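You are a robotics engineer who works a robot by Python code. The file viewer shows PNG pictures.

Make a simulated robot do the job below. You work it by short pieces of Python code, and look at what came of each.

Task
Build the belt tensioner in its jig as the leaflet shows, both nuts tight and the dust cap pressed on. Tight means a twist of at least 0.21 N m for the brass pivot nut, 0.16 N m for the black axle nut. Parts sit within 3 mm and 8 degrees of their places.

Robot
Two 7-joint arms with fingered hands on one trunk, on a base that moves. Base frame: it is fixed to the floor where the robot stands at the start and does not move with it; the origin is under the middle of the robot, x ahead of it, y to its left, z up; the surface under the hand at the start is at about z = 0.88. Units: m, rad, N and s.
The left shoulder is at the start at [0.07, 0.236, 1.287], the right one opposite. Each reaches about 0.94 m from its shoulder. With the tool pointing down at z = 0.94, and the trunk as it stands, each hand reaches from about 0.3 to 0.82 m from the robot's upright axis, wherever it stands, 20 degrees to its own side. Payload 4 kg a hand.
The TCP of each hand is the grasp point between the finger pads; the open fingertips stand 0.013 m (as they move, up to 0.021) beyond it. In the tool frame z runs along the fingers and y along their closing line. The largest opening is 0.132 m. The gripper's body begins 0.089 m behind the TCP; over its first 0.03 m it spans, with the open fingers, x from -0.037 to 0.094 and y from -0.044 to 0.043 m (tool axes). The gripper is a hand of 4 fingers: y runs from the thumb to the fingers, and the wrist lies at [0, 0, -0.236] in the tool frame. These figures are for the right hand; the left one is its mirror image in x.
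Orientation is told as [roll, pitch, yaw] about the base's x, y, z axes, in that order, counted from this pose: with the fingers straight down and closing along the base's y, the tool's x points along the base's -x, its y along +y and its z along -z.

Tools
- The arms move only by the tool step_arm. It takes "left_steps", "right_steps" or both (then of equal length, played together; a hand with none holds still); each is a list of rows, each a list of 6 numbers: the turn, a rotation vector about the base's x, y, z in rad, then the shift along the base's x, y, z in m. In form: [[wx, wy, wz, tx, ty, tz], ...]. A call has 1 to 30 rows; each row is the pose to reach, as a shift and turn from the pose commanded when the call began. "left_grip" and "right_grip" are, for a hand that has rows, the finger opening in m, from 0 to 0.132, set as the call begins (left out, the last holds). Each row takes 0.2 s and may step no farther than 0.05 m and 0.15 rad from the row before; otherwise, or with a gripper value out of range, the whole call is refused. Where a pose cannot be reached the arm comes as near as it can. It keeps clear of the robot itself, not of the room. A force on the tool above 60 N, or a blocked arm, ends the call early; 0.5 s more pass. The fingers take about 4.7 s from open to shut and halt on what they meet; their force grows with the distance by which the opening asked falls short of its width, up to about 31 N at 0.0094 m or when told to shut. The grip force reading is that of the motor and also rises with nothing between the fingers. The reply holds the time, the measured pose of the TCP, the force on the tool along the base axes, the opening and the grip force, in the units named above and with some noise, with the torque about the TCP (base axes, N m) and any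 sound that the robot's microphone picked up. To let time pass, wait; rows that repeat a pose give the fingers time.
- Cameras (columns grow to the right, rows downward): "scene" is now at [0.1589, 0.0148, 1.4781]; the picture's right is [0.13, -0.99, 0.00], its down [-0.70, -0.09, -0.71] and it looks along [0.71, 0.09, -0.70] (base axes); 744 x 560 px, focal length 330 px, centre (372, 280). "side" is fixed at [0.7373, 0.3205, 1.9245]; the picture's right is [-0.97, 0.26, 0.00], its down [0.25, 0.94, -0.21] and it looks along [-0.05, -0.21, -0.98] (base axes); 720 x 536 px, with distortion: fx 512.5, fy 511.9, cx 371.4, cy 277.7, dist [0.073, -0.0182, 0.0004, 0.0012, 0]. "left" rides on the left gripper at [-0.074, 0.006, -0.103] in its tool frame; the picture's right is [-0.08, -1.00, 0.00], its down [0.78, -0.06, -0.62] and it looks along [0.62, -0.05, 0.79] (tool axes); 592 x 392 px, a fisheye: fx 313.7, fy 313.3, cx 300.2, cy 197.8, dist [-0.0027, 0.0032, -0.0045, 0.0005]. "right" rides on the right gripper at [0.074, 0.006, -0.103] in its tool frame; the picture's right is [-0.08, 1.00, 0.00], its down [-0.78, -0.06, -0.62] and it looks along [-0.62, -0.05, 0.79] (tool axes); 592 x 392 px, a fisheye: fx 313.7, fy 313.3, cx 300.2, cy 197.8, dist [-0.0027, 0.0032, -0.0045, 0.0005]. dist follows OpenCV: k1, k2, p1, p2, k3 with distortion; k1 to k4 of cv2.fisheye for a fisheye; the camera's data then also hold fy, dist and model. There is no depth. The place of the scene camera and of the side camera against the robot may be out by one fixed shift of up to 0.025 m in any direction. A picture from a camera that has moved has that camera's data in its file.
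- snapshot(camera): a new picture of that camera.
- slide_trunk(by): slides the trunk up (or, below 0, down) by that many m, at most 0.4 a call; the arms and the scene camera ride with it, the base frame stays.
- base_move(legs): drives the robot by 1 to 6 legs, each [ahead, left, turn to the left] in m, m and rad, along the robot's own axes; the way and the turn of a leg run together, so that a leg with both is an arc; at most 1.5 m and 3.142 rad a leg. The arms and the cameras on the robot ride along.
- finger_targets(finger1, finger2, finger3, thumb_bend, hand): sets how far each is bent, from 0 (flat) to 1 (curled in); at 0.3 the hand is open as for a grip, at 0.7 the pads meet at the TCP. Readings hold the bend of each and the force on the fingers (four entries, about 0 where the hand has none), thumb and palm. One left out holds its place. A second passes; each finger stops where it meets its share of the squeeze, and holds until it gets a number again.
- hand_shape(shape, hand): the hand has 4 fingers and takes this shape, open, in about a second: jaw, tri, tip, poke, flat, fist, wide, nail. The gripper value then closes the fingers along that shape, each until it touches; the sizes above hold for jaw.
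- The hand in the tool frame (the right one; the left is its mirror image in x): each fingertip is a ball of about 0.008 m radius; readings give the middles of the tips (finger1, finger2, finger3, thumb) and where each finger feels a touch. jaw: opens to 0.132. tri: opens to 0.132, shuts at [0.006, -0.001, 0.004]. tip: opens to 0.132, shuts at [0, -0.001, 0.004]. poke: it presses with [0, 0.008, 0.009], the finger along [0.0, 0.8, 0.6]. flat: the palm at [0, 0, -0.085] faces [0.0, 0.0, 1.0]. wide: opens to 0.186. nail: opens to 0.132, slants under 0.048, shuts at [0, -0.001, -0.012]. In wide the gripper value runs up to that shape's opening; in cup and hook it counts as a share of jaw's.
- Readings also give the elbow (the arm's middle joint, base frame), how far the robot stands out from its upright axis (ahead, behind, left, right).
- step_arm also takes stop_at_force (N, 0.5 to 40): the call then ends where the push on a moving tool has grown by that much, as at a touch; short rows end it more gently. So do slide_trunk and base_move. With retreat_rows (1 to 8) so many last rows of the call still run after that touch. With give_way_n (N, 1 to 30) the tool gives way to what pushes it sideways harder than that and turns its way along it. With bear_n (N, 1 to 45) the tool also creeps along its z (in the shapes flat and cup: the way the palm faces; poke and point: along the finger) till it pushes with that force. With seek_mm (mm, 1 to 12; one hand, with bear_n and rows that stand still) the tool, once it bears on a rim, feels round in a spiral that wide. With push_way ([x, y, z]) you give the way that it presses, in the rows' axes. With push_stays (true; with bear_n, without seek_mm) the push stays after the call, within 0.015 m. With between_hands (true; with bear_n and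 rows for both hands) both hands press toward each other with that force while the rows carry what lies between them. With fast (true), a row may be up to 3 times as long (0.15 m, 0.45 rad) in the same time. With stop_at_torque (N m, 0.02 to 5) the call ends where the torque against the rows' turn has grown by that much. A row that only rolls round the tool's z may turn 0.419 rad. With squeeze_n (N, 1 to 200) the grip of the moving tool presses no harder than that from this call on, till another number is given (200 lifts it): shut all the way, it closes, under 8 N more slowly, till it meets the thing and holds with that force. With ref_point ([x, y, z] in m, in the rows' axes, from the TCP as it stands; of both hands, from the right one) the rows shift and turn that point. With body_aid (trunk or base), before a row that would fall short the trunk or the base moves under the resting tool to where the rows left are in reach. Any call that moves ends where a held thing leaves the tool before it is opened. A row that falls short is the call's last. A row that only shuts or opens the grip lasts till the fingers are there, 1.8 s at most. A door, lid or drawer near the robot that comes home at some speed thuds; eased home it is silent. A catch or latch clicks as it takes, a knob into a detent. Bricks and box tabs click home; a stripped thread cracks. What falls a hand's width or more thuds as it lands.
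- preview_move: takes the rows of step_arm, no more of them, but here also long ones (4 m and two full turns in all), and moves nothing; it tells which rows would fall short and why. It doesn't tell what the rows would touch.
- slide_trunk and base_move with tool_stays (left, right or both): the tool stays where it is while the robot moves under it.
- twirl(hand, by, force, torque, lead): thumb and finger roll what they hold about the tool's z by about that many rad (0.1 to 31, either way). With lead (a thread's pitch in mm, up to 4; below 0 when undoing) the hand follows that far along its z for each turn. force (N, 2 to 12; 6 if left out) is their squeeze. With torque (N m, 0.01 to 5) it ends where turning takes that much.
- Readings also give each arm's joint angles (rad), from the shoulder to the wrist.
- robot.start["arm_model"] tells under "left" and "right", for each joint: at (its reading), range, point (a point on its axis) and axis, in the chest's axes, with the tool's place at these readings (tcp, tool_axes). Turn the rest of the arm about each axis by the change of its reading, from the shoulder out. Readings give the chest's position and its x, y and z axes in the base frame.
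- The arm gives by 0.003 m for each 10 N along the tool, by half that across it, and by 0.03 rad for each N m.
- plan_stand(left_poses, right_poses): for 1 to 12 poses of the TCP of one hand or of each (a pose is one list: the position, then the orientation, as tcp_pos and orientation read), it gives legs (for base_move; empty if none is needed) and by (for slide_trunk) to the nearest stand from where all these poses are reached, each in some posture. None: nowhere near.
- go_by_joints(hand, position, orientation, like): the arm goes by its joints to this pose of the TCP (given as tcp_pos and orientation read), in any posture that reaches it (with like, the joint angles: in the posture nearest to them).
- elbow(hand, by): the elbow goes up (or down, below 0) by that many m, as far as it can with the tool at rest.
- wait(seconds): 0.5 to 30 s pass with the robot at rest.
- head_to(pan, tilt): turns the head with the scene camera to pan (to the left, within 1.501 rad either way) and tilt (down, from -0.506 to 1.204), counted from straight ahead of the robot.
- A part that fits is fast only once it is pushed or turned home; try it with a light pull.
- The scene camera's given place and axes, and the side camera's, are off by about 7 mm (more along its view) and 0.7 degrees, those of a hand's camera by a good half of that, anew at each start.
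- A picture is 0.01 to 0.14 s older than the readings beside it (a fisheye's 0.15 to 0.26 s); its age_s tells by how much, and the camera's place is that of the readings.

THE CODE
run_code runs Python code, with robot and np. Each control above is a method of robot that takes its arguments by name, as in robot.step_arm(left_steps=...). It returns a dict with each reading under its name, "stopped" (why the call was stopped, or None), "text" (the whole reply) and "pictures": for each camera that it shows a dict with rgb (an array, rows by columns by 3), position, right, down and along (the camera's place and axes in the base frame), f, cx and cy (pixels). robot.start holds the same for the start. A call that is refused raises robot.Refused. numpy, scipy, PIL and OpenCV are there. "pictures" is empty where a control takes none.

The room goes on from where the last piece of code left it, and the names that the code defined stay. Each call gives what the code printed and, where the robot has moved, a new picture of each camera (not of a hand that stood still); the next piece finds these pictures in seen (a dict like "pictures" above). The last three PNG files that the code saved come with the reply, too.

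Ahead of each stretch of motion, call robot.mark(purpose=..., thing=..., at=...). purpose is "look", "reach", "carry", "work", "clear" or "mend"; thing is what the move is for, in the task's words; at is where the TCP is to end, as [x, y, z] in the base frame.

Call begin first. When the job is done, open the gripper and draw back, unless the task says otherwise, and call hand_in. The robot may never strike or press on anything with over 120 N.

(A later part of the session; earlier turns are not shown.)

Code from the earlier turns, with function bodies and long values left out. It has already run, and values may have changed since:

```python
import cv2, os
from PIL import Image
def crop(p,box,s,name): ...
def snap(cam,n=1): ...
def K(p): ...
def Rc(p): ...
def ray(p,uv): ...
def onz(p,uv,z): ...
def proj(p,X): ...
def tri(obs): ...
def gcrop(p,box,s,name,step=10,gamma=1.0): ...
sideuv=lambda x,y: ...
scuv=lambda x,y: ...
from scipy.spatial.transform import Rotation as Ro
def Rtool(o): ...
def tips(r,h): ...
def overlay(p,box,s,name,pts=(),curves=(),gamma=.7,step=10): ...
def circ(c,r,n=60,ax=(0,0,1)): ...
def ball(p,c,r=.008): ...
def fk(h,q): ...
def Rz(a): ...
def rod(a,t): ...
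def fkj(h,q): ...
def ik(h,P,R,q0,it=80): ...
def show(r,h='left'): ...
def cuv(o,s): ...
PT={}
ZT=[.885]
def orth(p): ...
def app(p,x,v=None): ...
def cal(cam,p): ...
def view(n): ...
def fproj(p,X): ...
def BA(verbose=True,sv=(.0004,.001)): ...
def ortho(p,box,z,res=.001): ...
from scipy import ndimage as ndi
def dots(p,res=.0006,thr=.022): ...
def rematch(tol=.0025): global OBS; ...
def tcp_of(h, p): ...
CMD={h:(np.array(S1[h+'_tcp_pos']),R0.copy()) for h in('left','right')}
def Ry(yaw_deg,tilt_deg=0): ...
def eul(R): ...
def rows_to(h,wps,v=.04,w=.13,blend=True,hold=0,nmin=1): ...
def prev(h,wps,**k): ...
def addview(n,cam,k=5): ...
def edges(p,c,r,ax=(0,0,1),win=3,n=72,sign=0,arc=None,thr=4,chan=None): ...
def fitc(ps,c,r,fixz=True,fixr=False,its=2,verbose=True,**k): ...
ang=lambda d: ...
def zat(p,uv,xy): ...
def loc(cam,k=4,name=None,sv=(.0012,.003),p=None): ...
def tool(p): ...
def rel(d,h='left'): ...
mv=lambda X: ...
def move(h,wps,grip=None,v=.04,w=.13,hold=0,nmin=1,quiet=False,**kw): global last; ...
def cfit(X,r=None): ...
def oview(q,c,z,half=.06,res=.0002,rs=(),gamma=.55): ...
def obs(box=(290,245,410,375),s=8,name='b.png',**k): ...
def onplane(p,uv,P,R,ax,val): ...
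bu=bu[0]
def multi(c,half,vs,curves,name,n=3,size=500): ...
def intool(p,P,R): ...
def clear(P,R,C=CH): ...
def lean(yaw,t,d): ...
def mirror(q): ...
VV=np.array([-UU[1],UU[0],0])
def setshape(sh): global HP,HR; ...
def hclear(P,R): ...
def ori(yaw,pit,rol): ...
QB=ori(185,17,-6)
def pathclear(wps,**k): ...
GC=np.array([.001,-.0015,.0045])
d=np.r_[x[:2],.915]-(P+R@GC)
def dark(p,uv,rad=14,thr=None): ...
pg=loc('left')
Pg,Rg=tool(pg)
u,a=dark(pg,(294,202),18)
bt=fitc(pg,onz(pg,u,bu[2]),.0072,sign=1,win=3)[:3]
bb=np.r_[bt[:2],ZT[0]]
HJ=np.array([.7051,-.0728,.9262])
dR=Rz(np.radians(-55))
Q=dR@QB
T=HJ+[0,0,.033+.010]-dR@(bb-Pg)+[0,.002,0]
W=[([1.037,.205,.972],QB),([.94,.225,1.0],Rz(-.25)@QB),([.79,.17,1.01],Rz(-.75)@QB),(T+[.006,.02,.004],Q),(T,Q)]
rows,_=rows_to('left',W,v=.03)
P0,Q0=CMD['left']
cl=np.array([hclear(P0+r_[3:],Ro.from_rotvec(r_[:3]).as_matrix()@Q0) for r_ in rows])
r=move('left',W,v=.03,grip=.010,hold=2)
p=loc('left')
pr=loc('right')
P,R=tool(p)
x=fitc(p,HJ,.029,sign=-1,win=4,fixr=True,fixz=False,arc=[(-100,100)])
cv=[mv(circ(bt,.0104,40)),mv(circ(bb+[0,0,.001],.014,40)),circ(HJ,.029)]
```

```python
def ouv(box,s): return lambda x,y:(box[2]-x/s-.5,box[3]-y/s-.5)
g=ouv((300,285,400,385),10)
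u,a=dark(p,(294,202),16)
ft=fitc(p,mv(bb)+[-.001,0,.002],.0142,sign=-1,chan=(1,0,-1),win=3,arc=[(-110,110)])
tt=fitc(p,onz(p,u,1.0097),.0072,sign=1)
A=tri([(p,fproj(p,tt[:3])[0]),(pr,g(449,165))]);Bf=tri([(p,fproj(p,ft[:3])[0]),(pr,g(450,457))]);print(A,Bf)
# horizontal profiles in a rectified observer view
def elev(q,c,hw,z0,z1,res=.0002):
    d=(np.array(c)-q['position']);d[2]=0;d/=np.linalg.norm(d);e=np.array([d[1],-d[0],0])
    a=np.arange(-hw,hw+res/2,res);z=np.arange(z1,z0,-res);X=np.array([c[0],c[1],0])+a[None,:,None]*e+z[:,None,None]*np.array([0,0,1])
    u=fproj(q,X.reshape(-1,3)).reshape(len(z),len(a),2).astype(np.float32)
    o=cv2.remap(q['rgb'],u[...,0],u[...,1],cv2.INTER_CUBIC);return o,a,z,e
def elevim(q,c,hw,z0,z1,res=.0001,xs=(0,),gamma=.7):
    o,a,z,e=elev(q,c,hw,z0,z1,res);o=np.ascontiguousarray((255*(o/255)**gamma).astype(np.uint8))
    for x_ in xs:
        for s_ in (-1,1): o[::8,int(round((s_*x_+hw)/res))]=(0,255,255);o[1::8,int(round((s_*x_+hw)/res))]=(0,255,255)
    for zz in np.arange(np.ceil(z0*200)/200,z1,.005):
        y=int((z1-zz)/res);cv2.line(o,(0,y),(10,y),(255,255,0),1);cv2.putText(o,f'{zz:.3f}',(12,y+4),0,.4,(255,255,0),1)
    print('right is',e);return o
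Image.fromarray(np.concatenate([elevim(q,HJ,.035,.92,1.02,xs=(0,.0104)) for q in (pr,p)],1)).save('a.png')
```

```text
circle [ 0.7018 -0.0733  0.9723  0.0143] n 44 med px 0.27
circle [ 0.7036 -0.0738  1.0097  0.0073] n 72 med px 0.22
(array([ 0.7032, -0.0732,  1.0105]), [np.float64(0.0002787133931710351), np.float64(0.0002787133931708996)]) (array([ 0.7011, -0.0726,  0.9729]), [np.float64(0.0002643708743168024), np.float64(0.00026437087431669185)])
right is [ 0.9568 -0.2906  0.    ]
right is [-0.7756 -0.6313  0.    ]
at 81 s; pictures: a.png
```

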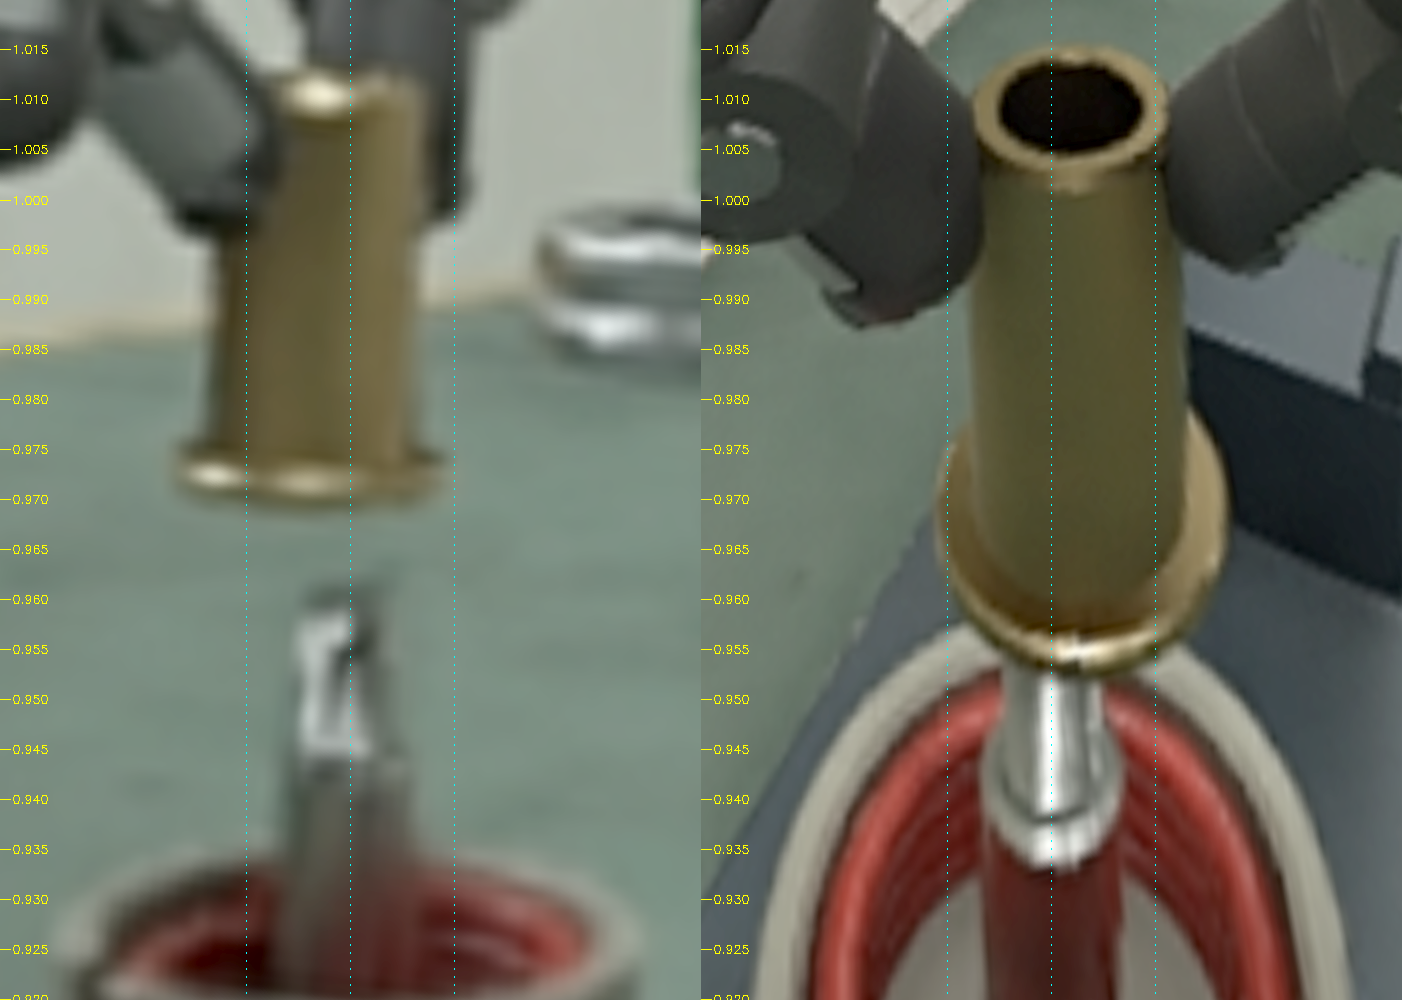

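```python
dR=Ro.from_rotvec([0,-np.radians(2.4),0]).as_matrix()
b0=np.array([HJ[0]-.0038,HJ[1],.9705])
Pn=np.r_[HJ[:2],.964]+dR@(P-b0);d=Pn-P;print(d);Q=dR@CMD['left'][1]
r=move('left',[(rel(d),Q),(rel(d+[0,0,-.017]),Q)],v=.005,stop_at_force=3,hold=1)
p=loc('left');pr=loc('right');P,R=tool(p);print(P,eul(R))
x=fitc(p,HJ,.029,sign=-1,win=4,fixr=True,fixz=False,arc=[(-100,100)])
Image.fromarray(np.concatenate([elevim(q,HJ,.035,.91,1.0,xs=(0,.0104)) for q in (pr,p)],1)).save('a.png')
```

```text
[ 0.0023  0.     -0.0066]
t 82.9 stopped: None
   tcp_pos [0.7025, -0.0693, 0.982]
   orientation [0.07, 0.324, 2.289]
   contact_force [0.0, -0.2, 0.2]
   wrist_torque [0.01, 0.02, -0.02]
   finger_gap 0.017
   gripper_force 23.2
   finger forces [0.0, 20.4, 0.1, 0.0, 20.5, 0.1]
   fingertips [[-0.0235, 0.0777, 0.0041], [0.0001, 0.0144, 0.0047], [0.0233, 0.0761, 0.0041], [-0.0001, -0.0157, 0.0031]]
   joint angles [1.3, 0.59, -1.66, 2.201, -1.187, -0.478, 0.62]
  * left_touch [None, [0.0012, 0.0105, 0.0045], None, [0.0014, -0.0096, 0.0035]]
  * left joints allow a turn about the tool's z of [3.665, -2.443]
   cmd [ 0.7035 -0.0681  0.9816] [0.0766 0.3228 2.2909]
left dots 9 of 9 off [-0.0003 -0.002   0.0009 -0.0002  0.      0.0009] err 0.58
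right dots 15 of 17 off [ 0.0004 -0.0009  0.0002  0.0026  0.0008 -0.0006] err 0.22
[ 0.7026 -0.071   0.9841] [0.0709 0.3256 2.2886]
circle [ 0.7051 -0.0729  0.9265  0.029 ] n 37 med px 0.08
right is [ 0.9569 -0.2905  0.    ]
right is [-0.7737 -0.6335  0.    ]
at 83 s; pictures: scene, left, side, a.png
```

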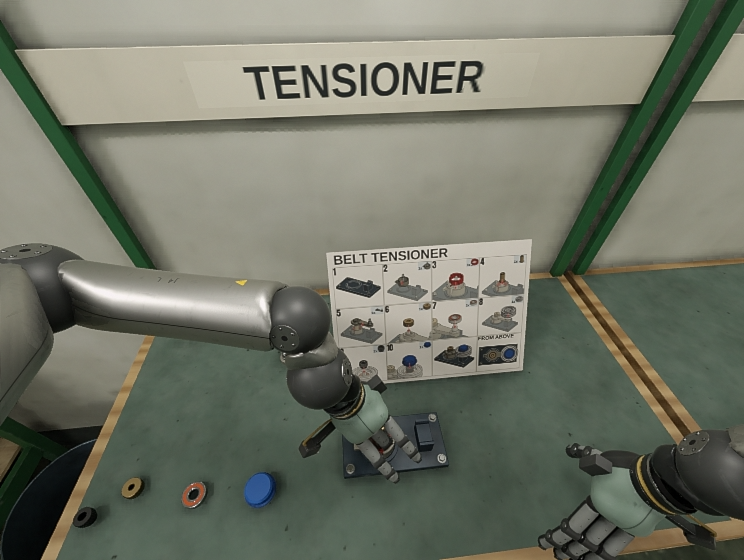

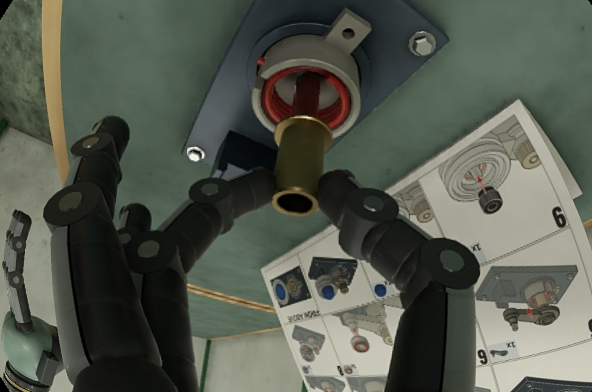

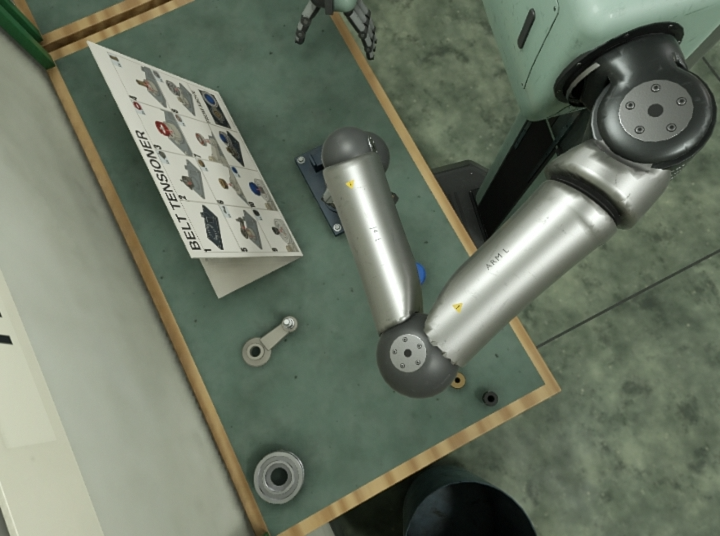

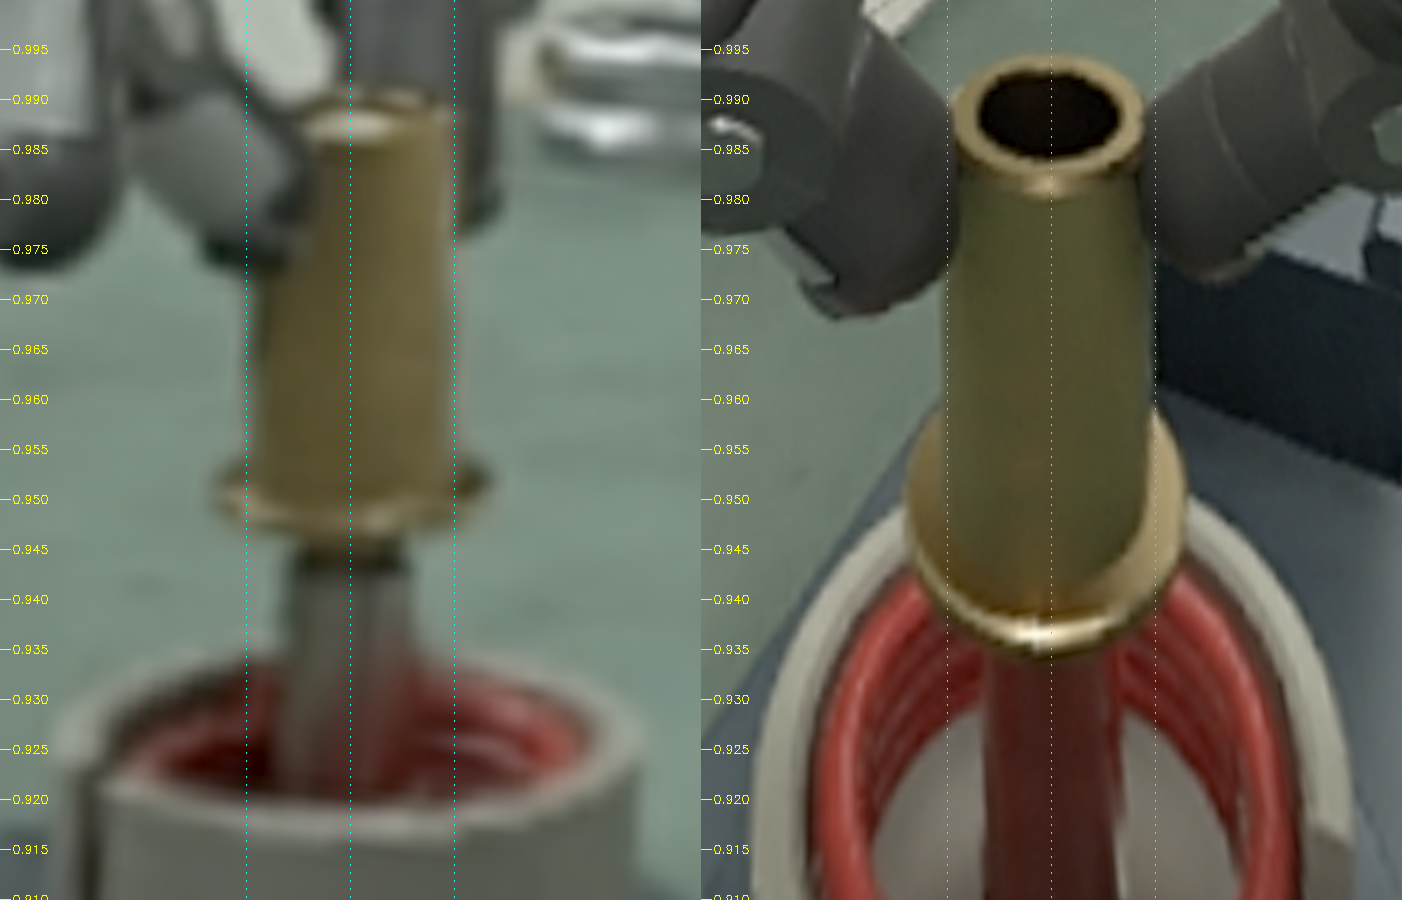

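```python
r=move('left',[(rel([-.0004,-.0002,-.002]),None),(rel([-.0005,-.0002,-.049]),None)],v=.004,stop_at_force=6)
p=loc('left');pr=loc('right');P,R=tool(p);print(P,eul(R))
Image.fromarray(np.concatenate([elevim(q,HJ,.035,.90,.99,xs=(0,.0104)) for q in (pr,p)],1)).save('a.png')
```

```text
t 86.2 stopped: stopped in row 14 (left hand): the force on the tool changed by as much as was asked; the commanded pose now lies on the row's line, as far along as the tool got
   tcp_pos [0.7024, -0.0687, 0.9397]
   orientation [0.07, 0.324, 2.289]
   contact_force [-0.7, 0.1, 1.0]
   wrist_torque [0.0, 0.01, -0.01]
   finger_gap 0.0171
   gripper_force 23.7
   finger forces [0.1, 22.0, 0.0, 0.0, 21.8, 0.0]
   fingertips [[-0.0235, 0.0777, 0.0041], [0.0001, 0.0144, 0.0047], [0.0233, 0.0761, 0.0041], [-0.0001, -0.0157, 0.0031]]
   joint angles [1.21, 0.593, -1.698, 2.122, -1.093, -0.55, 0.489]
  * left_touch [None, [0.0001, 0.0108, 0.0042], None, [0.0009, -0.01, 0.0026]]
  * left joints allow a turn about the tool's z of [3.665, -2.618]
   cmd [ 0.7024 -0.0687  0.9397] [0.07  0.324 2.289]
left dots 0 of 3 off [0. 0. 0. 0. 0. 0.] err 0
right dots 16 of 19 off [-0.0001 -0.0009  0.0001  0.0031  0.0009 -0.0005] err 0.21
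[ 0.7028 -0.0671  0.9389] [0.0706 0.3251 2.2894]
right is [ 0.9566 -0.2913  0.    ]
right is [-0.7878 -0.616   0.    ]
at 86 s; pictures: scene, left, side, a.png
```

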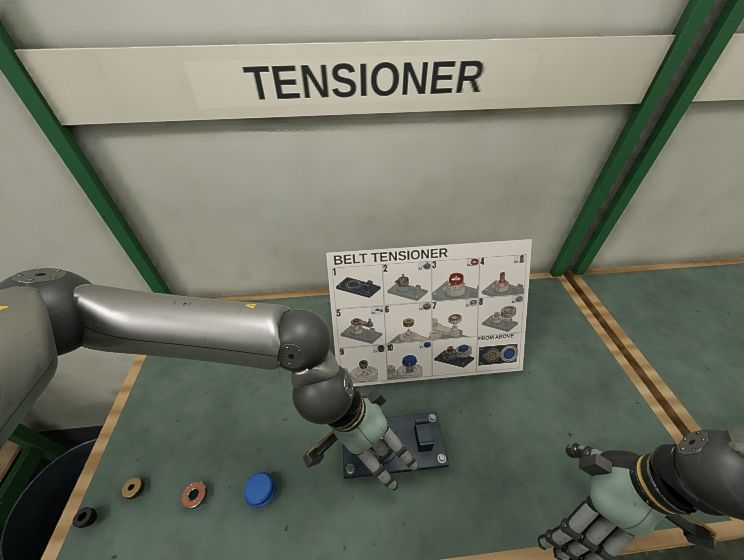

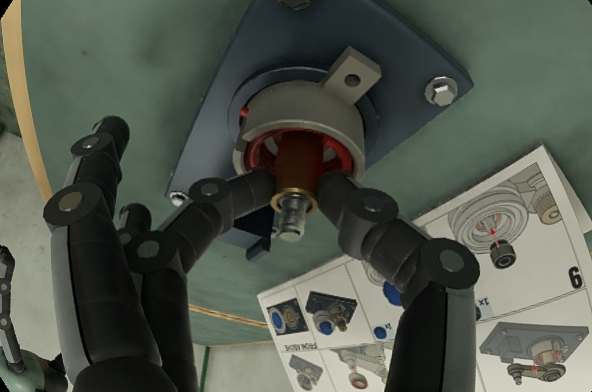

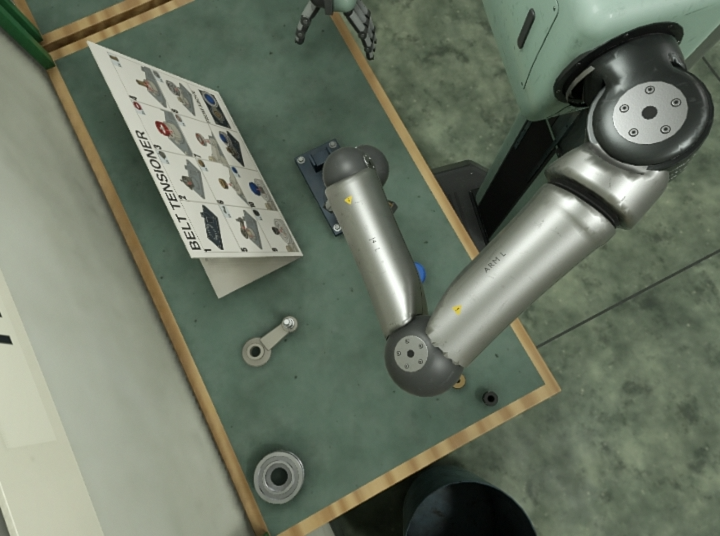

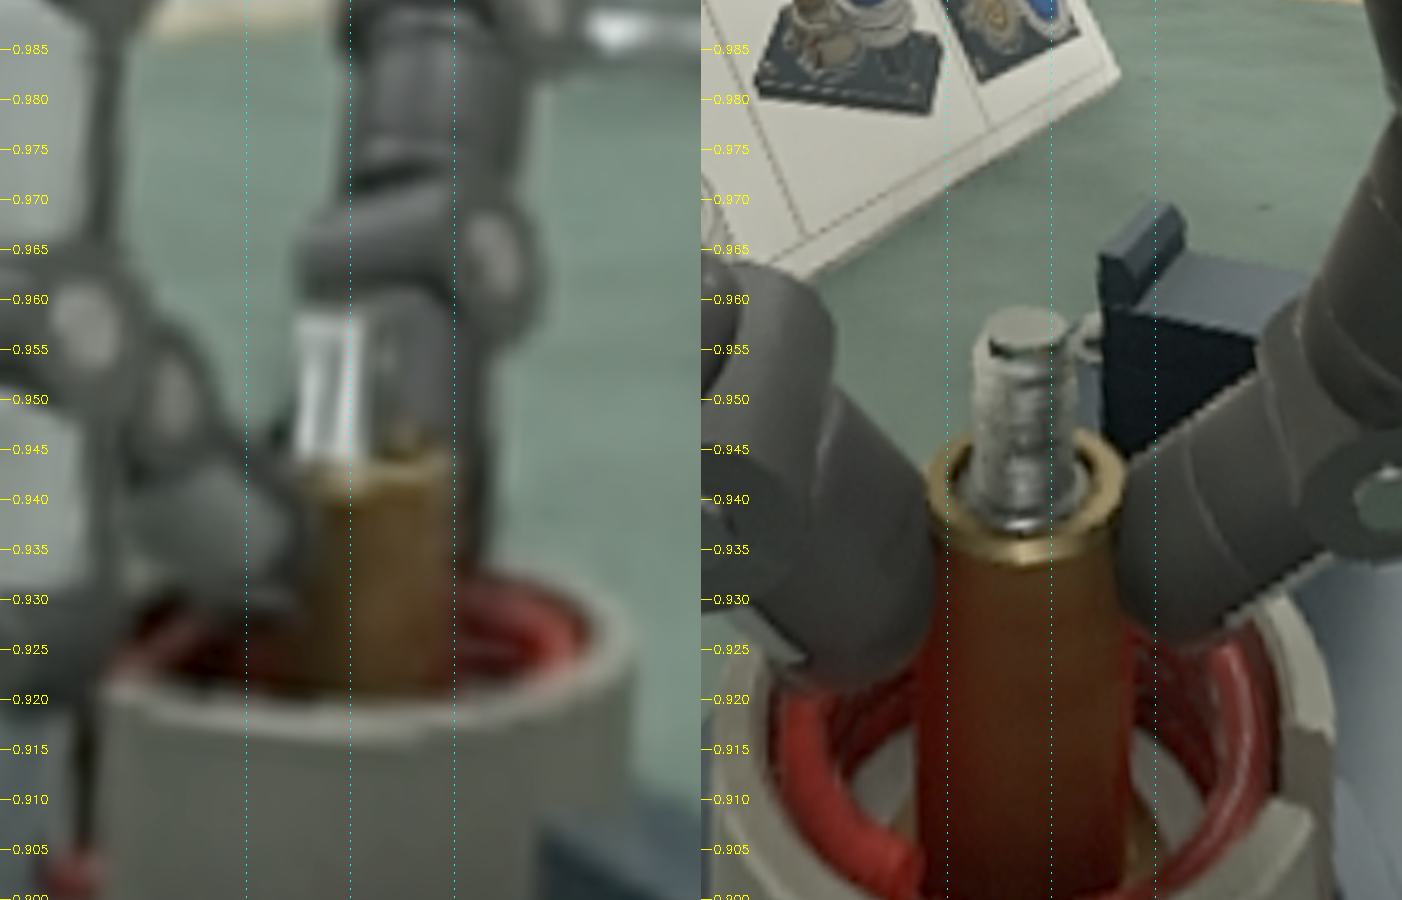

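```python
vs=[view(v) for v in('sd0','sc0','sc1','l4','r1')]
hb=fitc(vs,PT['armhub'],.0108,sign=1,win=2,fixz=False)
ax=tri([(view('l2'),(426.5,288.5)),(view('sd0'),sideuv(505,327)),(view('r2'),(309.3,350))]);print(ax);ax=ax[0]
ad=(ax-hb[:3])*[1,1,0];AL=np.linalg.norm(ad);ad/=AL;an=np.array([-ad[1],ad[0],0]);print(AL,ang(ad))
h0=np.r_[hb[:2],ZT[0]];a0=np.r_[ax[:2],ZT[0]];Z=np.array([0,0,1.])
line=lambda a,b,n=15:np.linspace(a,b,n)
def armcv(): return [circ(h0+Z*.005,.0275,40),circ(hb[:3],.016,30),circ(a0+Z*.014,.015,30),circ(a0,.015,30)]+[line(h0+.03*ad+s_*.0105*an+Z*z,h0+.068*ad+s_*.0105*an+Z*z) for s_ in(-1,1) for z in(0,.011)]
multi((h0+a0)/2+Z*.01,.06,['sd0','sc1','l4','lg'],armcv(),'a.png',n=2,size=750)
```

```text
circle [0.9482 0.1981 0.9006 0.0104] n 360 med px 0.12
(array([0.8713, 0.1622, 0.931 ]), [np.float64(0.0007791015182378098), np.float64(0.0009904850586664987), np.float64(0.0008508600786666662)])
0.08493397982931278 -154.99453888360603
at 86 s; pictures: a.png
```

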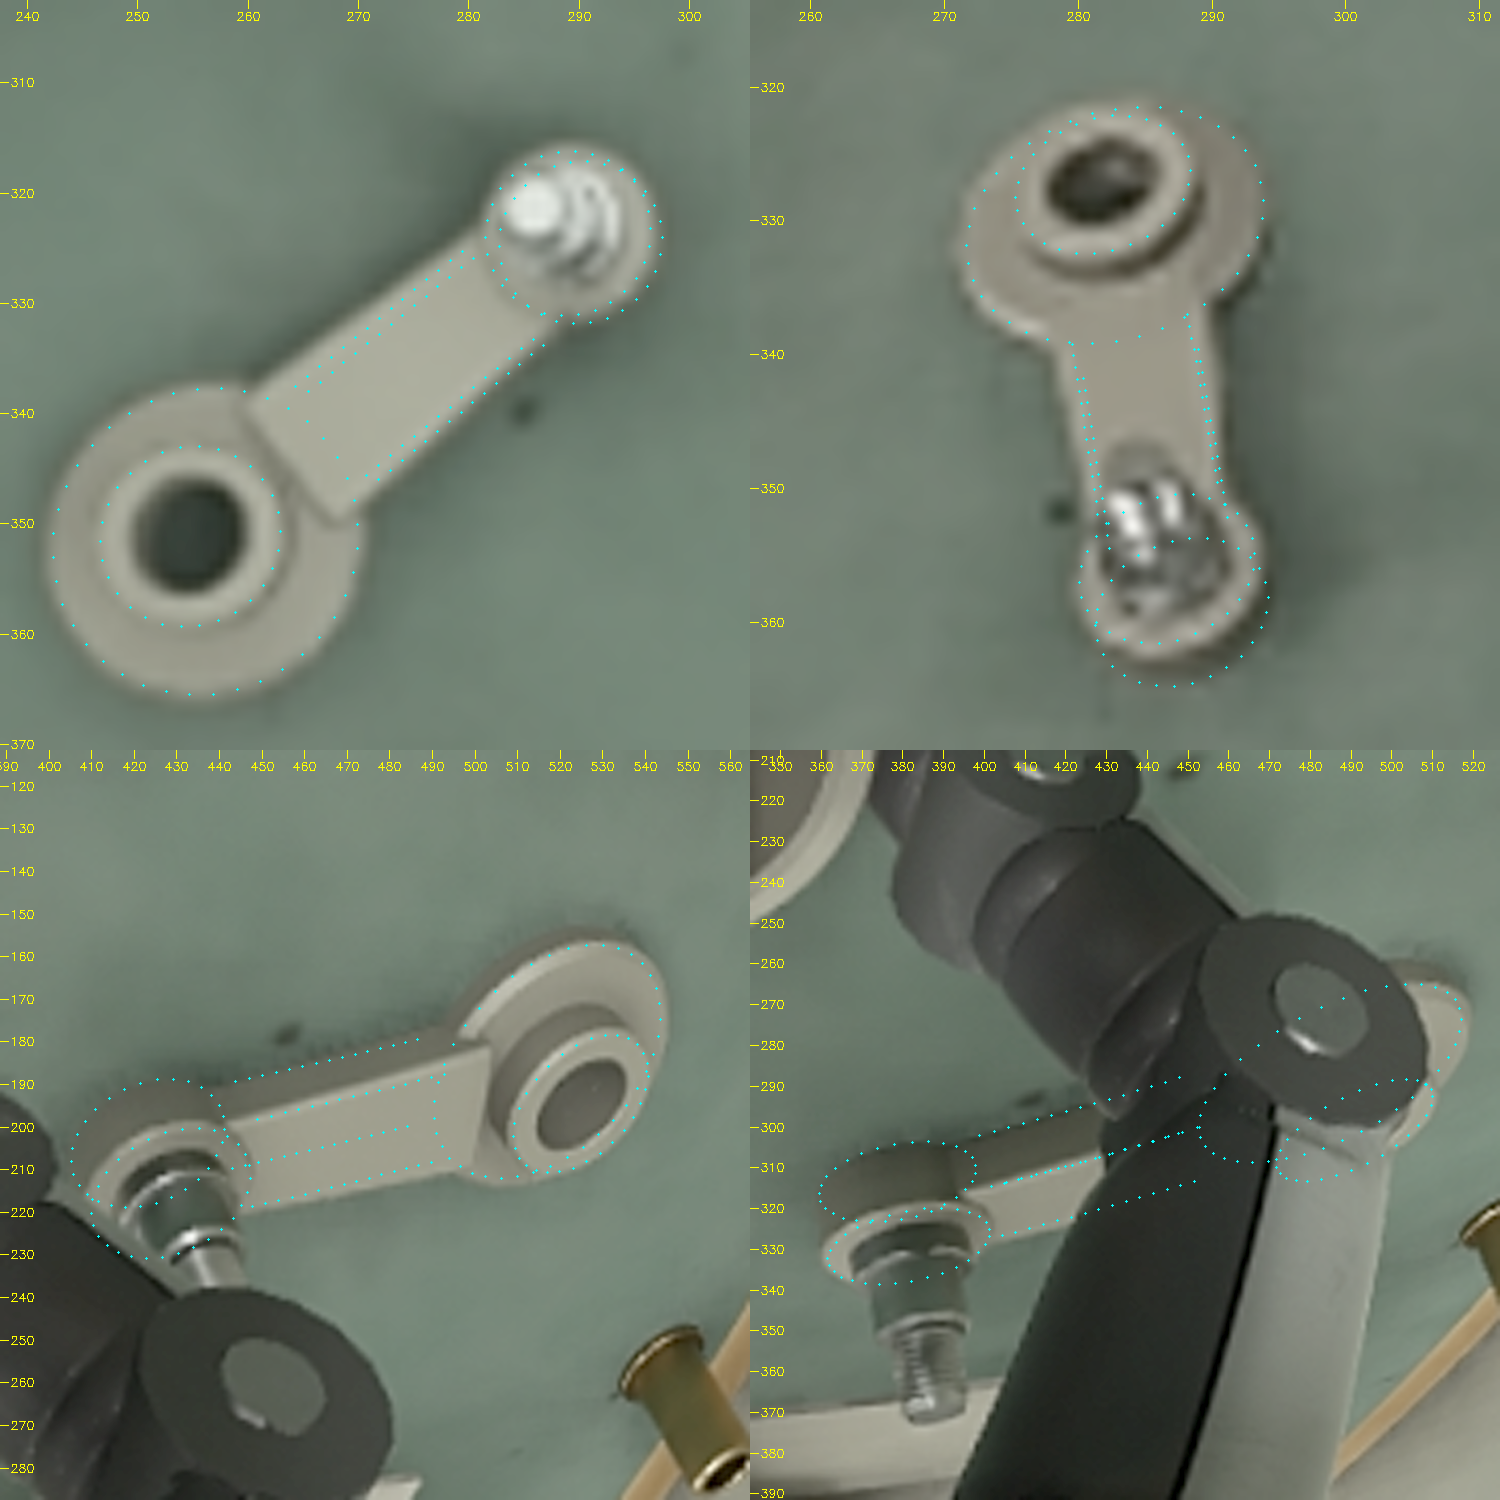

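```python
robot.mark(purpose='clear',thing='brass bush of the tensioner',at=[.70,-.068,.985])
r=move('left',[(rel([0,0,0]),None)],grip=.036,quiet=True)
Q=ori(25,0,-2.7);G=h0+.044*ad+Z*.008;T=G-Q@GC;print(T)
robot.mark(purpose='reach',thing='arm of the tensioner',at=list(T))
W=[(rel([0,0,.04]),None),([.73,.0,.99],ori(100,10,-4)),([.85,.165,.975],ori(42,1,-3)),([T[0],T[1],.962],Q),(T+Z*.02,Q)]
rows,_=rows_to('left',W,v=.035);P0,Q0=CMD['left']
cl=np.array([hclear(P0+r_[3:],Ro.from_rotvec(r_[:3]).as_matrix()@Q0) for r_ in rows]);print(len(rows),cl[:,0].round(3),cl[:,2].min());assert cl[:,[0,2]].min()>.025
r=move('left',W,v=.035,grip=.033,hold=2)
p=loc('left',name='l10');P,R=tool(p);print(P,eul(R))
overlay(p,(200,20,400,340),4,'a.png',curves=armcv());
```

```text
[0.9087 0.1811 0.8961]
18 [0.116 0.124 0.115 0.105 0.095 0.085 0.069 0.054 0.043 0.036 0.035 0.041 0.051 0.063 0.067 0.066 0.066 0.067] 0.09228628254950734
t 92.2 stopped: None
   tcp_pos [0.9076, 0.1819, 0.9151]
   orientation [0.049, 0.003, 0.433]
   contact_force [0.3, 0.5, -1.1]
   wrist_torque [-0.02, 0.0, -0.01]
   finger_gap 0.0331
   gripper_force 0.0
   finger forces [0.1, 0.1, 0.0, 0.0, 0.0, 0.1]
   fingertips [[-0.0234, 0.1019, -0.012], [0.0004, 0.0236, 0.0042], [0.0226, 0.102, -0.0119], [0.0, -0.0262, 0.0033]]
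   joint angles [1.552, 0.525, -2.115, 1.237, -1.082, 0.14, -1.957]
  * left_mean force [0.4, 0.43, -0.77]
  * left joints allow a turn about the tool's z of [1.222, -5.236]
   cmd [0.9087 0.1811 0.9161] [0.0471 0.     0.4363]
left dots 12 of 17 off [ 0.0015  0.0007 -0.0003 -0.     -0.0005 -0.0001] err 0.3
[0.9095 0.1835 0.9162] [0.0503 0.0056 0.4342]
at 92 s; pictures: scene, left, side, a.png
```

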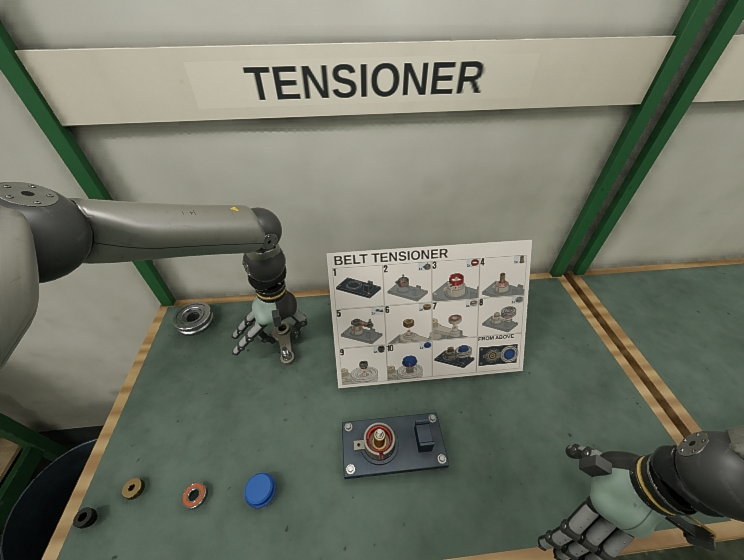

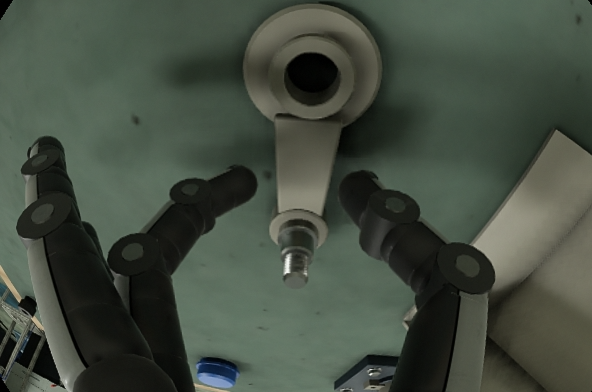

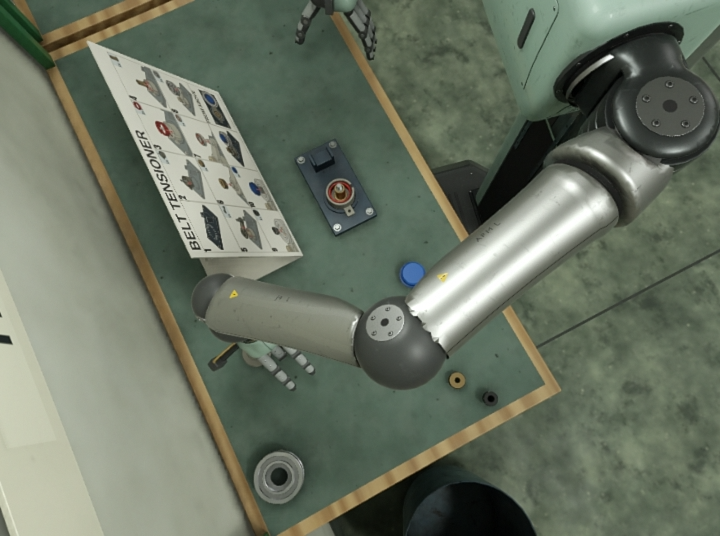

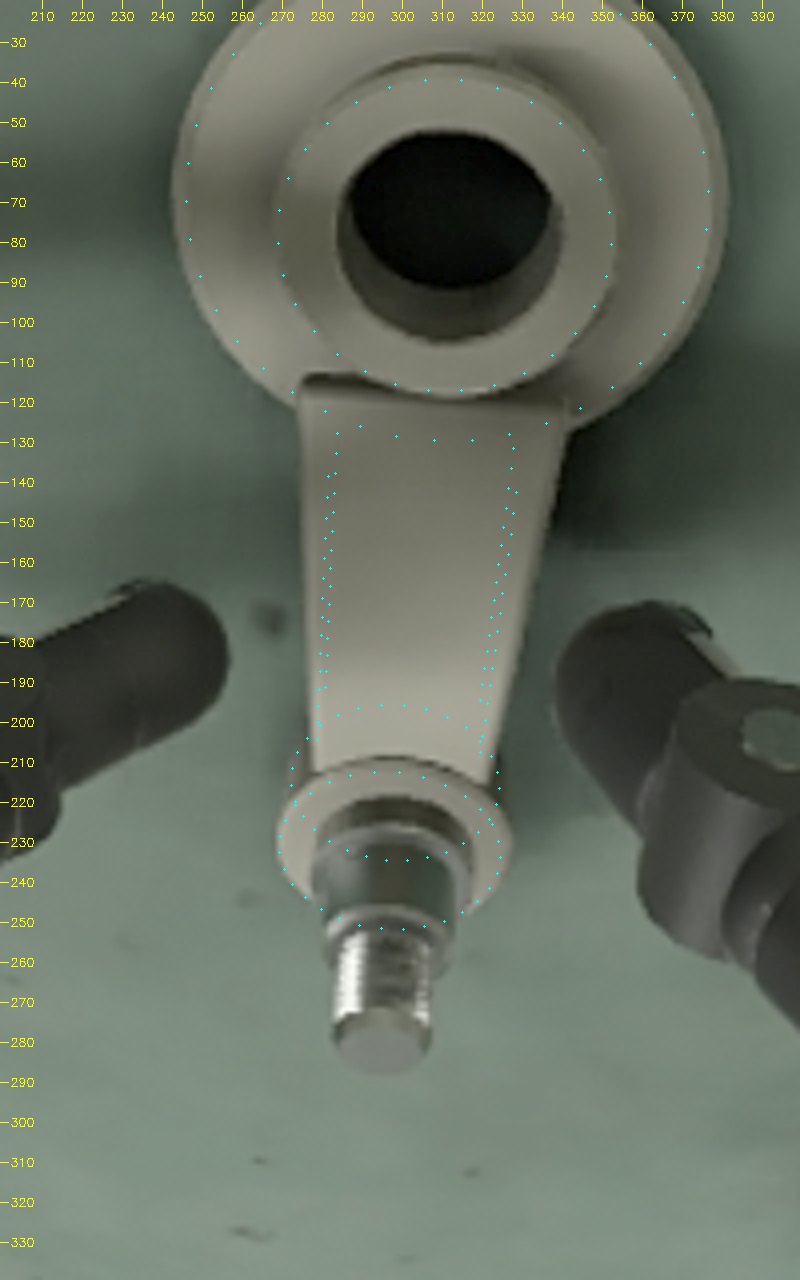

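```python
d=T-P;print(d)
r=move('left',[(rel([d[0],d[1],-.006]),None),(rel([d[0],d[1],-.026]),None)],v=.004,stop_at_force=3)
p=loc('left');P,R=tool(p);print(P,eul(R),(P+R@GC-h0)@ad,(P+R@GC-h0)@an)
assert r['stopped'] and P[2]<.899
r=move('left',[(rel([0,0,0]),None)],grip=0.0,hold=8)
pg=loc('left');Pg,Rg=tool(pg);print(Pg,eul(Rg))
overlay(pg,(200,0,400,340),4,'a.png',curves=armcv());
```

```text
[-0.0007 -0.0024 -0.0201]
t 94.2 stopped: stopped in row 8 (left hand): the force on the tool changed by as much as was asked; the commanded pose now lies on the row's line, as far along as the tool got
   tcp_pos [0.9084, 0.1796, 0.8949]
   orientation [0.048, 0.002, 0.435]
   contact_force [-0.2, -0.4, -0.3]
   wrist_torque [-0.02, 0.01, 0.0]
   finger_gap 0.0331
   gripper_force 0.0
   finger forces [0.1, 0.0, 0.0, 0.0, 0.2, 0.1]
   fingertips [[-0.0234, 0.1019, -0.012], [0.0004, 0.0236, 0.0042], [0.0226, 0.102, -0.0119], [0.0002, -0.0255, 0.0035]]
   joint angles [1.513, 0.506, -2.119, 1.201, -1.052, 0.131, -1.96]
  * left joints allow a turn about the tool's z of [1.222, -5.236]
   cmd [0.9084 0.1796 0.8949] [0.048 0.002 0.435]
left dots 10 of 14 off [ 0.0013 -0.0006 -0.0009 -0.0002  0.0009 -0.0009] err 0.16
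[0.9094 0.1804 0.8959] [0.0489 0.0013 0.4356] 0.043727869590593445 0.0009026295975597296
t 97.4 stopped: None
   tcp_pos [0.9075, 0.1783, 0.8953]
   orientation [0.048, 0.002, 0.435]
   contact_force [-0.2, 0.9, -0.8]
   wrist_torque [0.02, 0.06, -0.03]
   finger_gap 0.0233
   gripper_force 30.1
   finger forces [0.1, 29.1, 0.0, 0.0, 28.9, 0.0]
   fingertips [[-0.0239, 0.0876, 0.0], [0.0001, 0.0183, 0.0046], [0.0226, 0.0807, 0.0032], [0.0006, -0.0184, 0.0028]]
   joint angles [1.513, 0.506, -2.119, 1.206, -1.054, 0.129, -1.957]
  * left_mean force [-0.14, -0.09, 0.07]
  * left_touch [None, [0.0001, 0.0137, 0.0045], None, [0.0005, -0.0133, 0.0037]]
  * left joints allow a turn about the tool's z of [1.222, -5.236]
   cmd [0.9084 0.1796 0.8949] [0.048 0.002 0.435]
left dots 12 of 16 off [0.0012 0.0026 0.     0.0009 0.0004 0.0011] err 0.34
[0.9092 0.1803 0.8952] [0.0503 0.0017 0.4345]
at 97 s; pictures: scene, left, side, a.png
```

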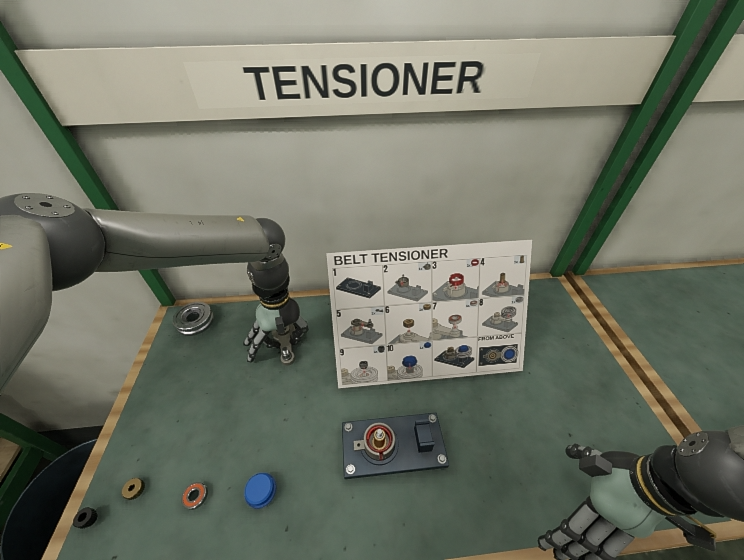

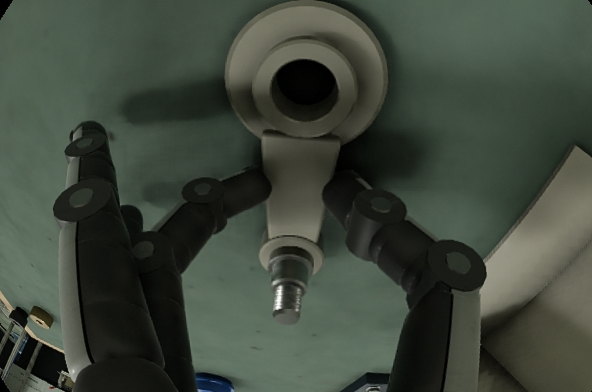

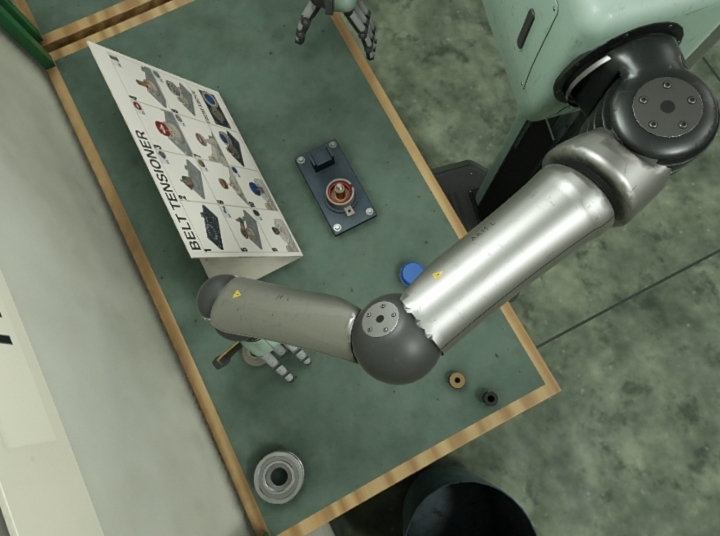

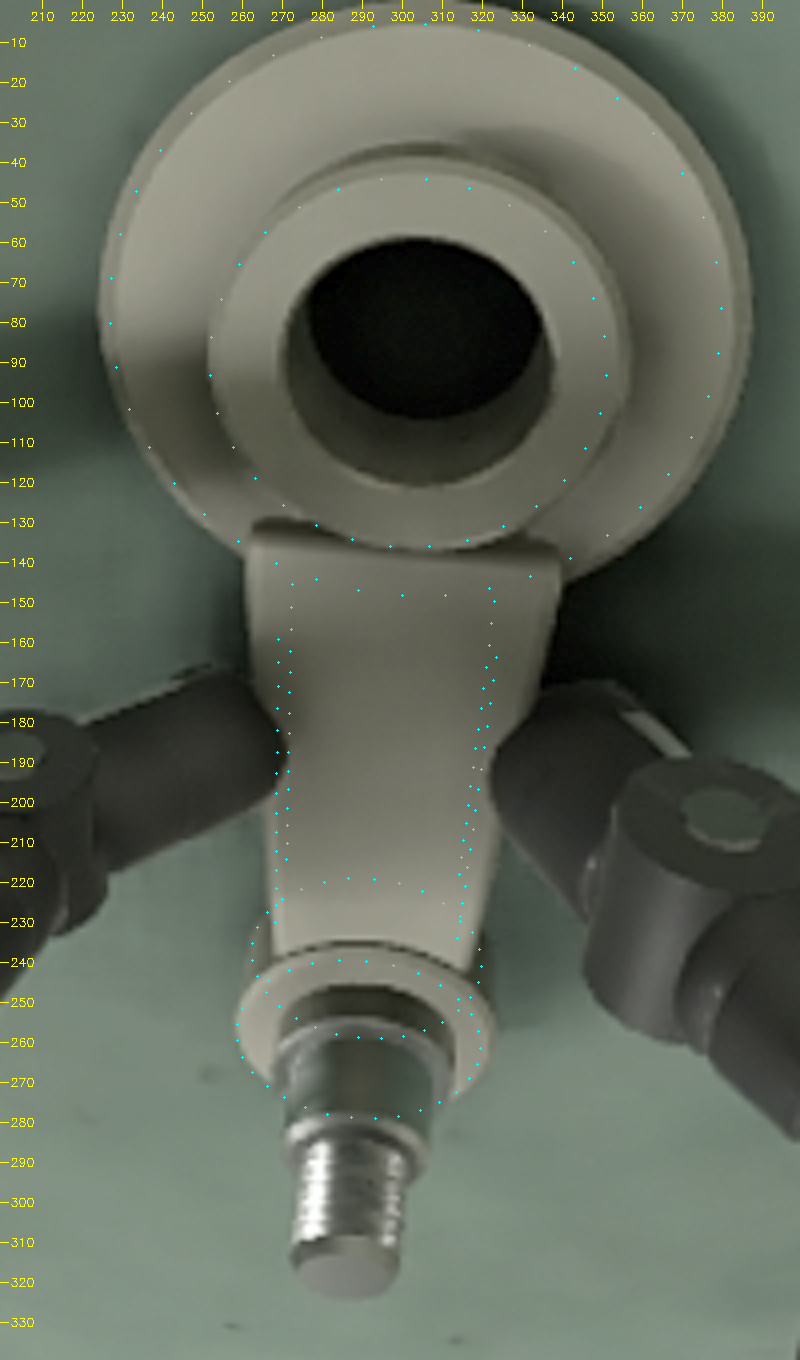

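```python
robot.mark(purpose='carry',thing='arm of the tensioner',at=[.715,-.1157,.938])
r=move('left',[(rel([0,0,.007]),None)],nmin=3,hold=3)
p=loc('left');P,R=tool(p);print(P)
Image.fromarray(np.concatenate([gcrop(q,(210,0,400,335),4,None,step=20,gamma=.6) for q in (pg,p)],1)).save('a.png')
pc=loc('scene');ps=loc('side');pr=loc('right')
CR=np.r_[(HJ-.085*VV)[:2],.9262]
Image.fromarray(np.concatenate([oview(q,CR,.934,half=.04,res=.00015,rs=(.0165,)) for q in (ps,pc,view('l1'))],1)).save('b.png')
```

```text
t 98.7 stopped: None
   tcp_pos [0.908, 0.1796, 0.9025]
   orientation [0.048, 0.002, 0.435]
   contact_force [-0.3, -1.4, -1.9]
   wrist_torque [0.0, 0.0, -0.02]
   finger_gap 0.0233
   gripper_force 31.2
   finger forces [0.0, 29.0, 0.0, 0.0, 28.8, 0.1]
   fingertips [[-0.0239, 0.0876, 0.0], [0.0001, 0.0183, 0.0046], [0.0226, 0.0807, 0.0032], [0.0006, -0.0184, 0.0028]]
   joint angles [1.527, 0.515, -2.115, 1.222, -1.066, 0.131, -1.955]
  * left_mean force [0.02, 0.25, -1.45]
  * left_touch [None, [-0.0006, 0.0139, 0.0039], None, [0.0001, -0.0131, 0.0031]]
  * left joints allow a turn about the tool's z of [1.222, -5.236]
   cmd [0.9084 0.1796 0.9019] [0.048 0.002 0.435]
left dots 13 of 16 off [ 0.0008  0.0007 -0.0005  0.0006  0.0003  0.0001] err 0.35
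[0.9085 0.18   0.9031]
scene dots 51 of 73 off [ 0.0003  0.0001  0.0001  0.0004 -0.0001  0.0002] err 0.22
side dots 41 of 47 off [-0.0001 -0.      0.     -0.0002  0.0004  0.0001] err 0.16
right dots 15 of 17 off [ 0.0005 -0.0009  0.0002  0.0029  0.0007 -0.0002] err 0.21
at 99 s; pictures: scene, left, side, a.png, b.png
```

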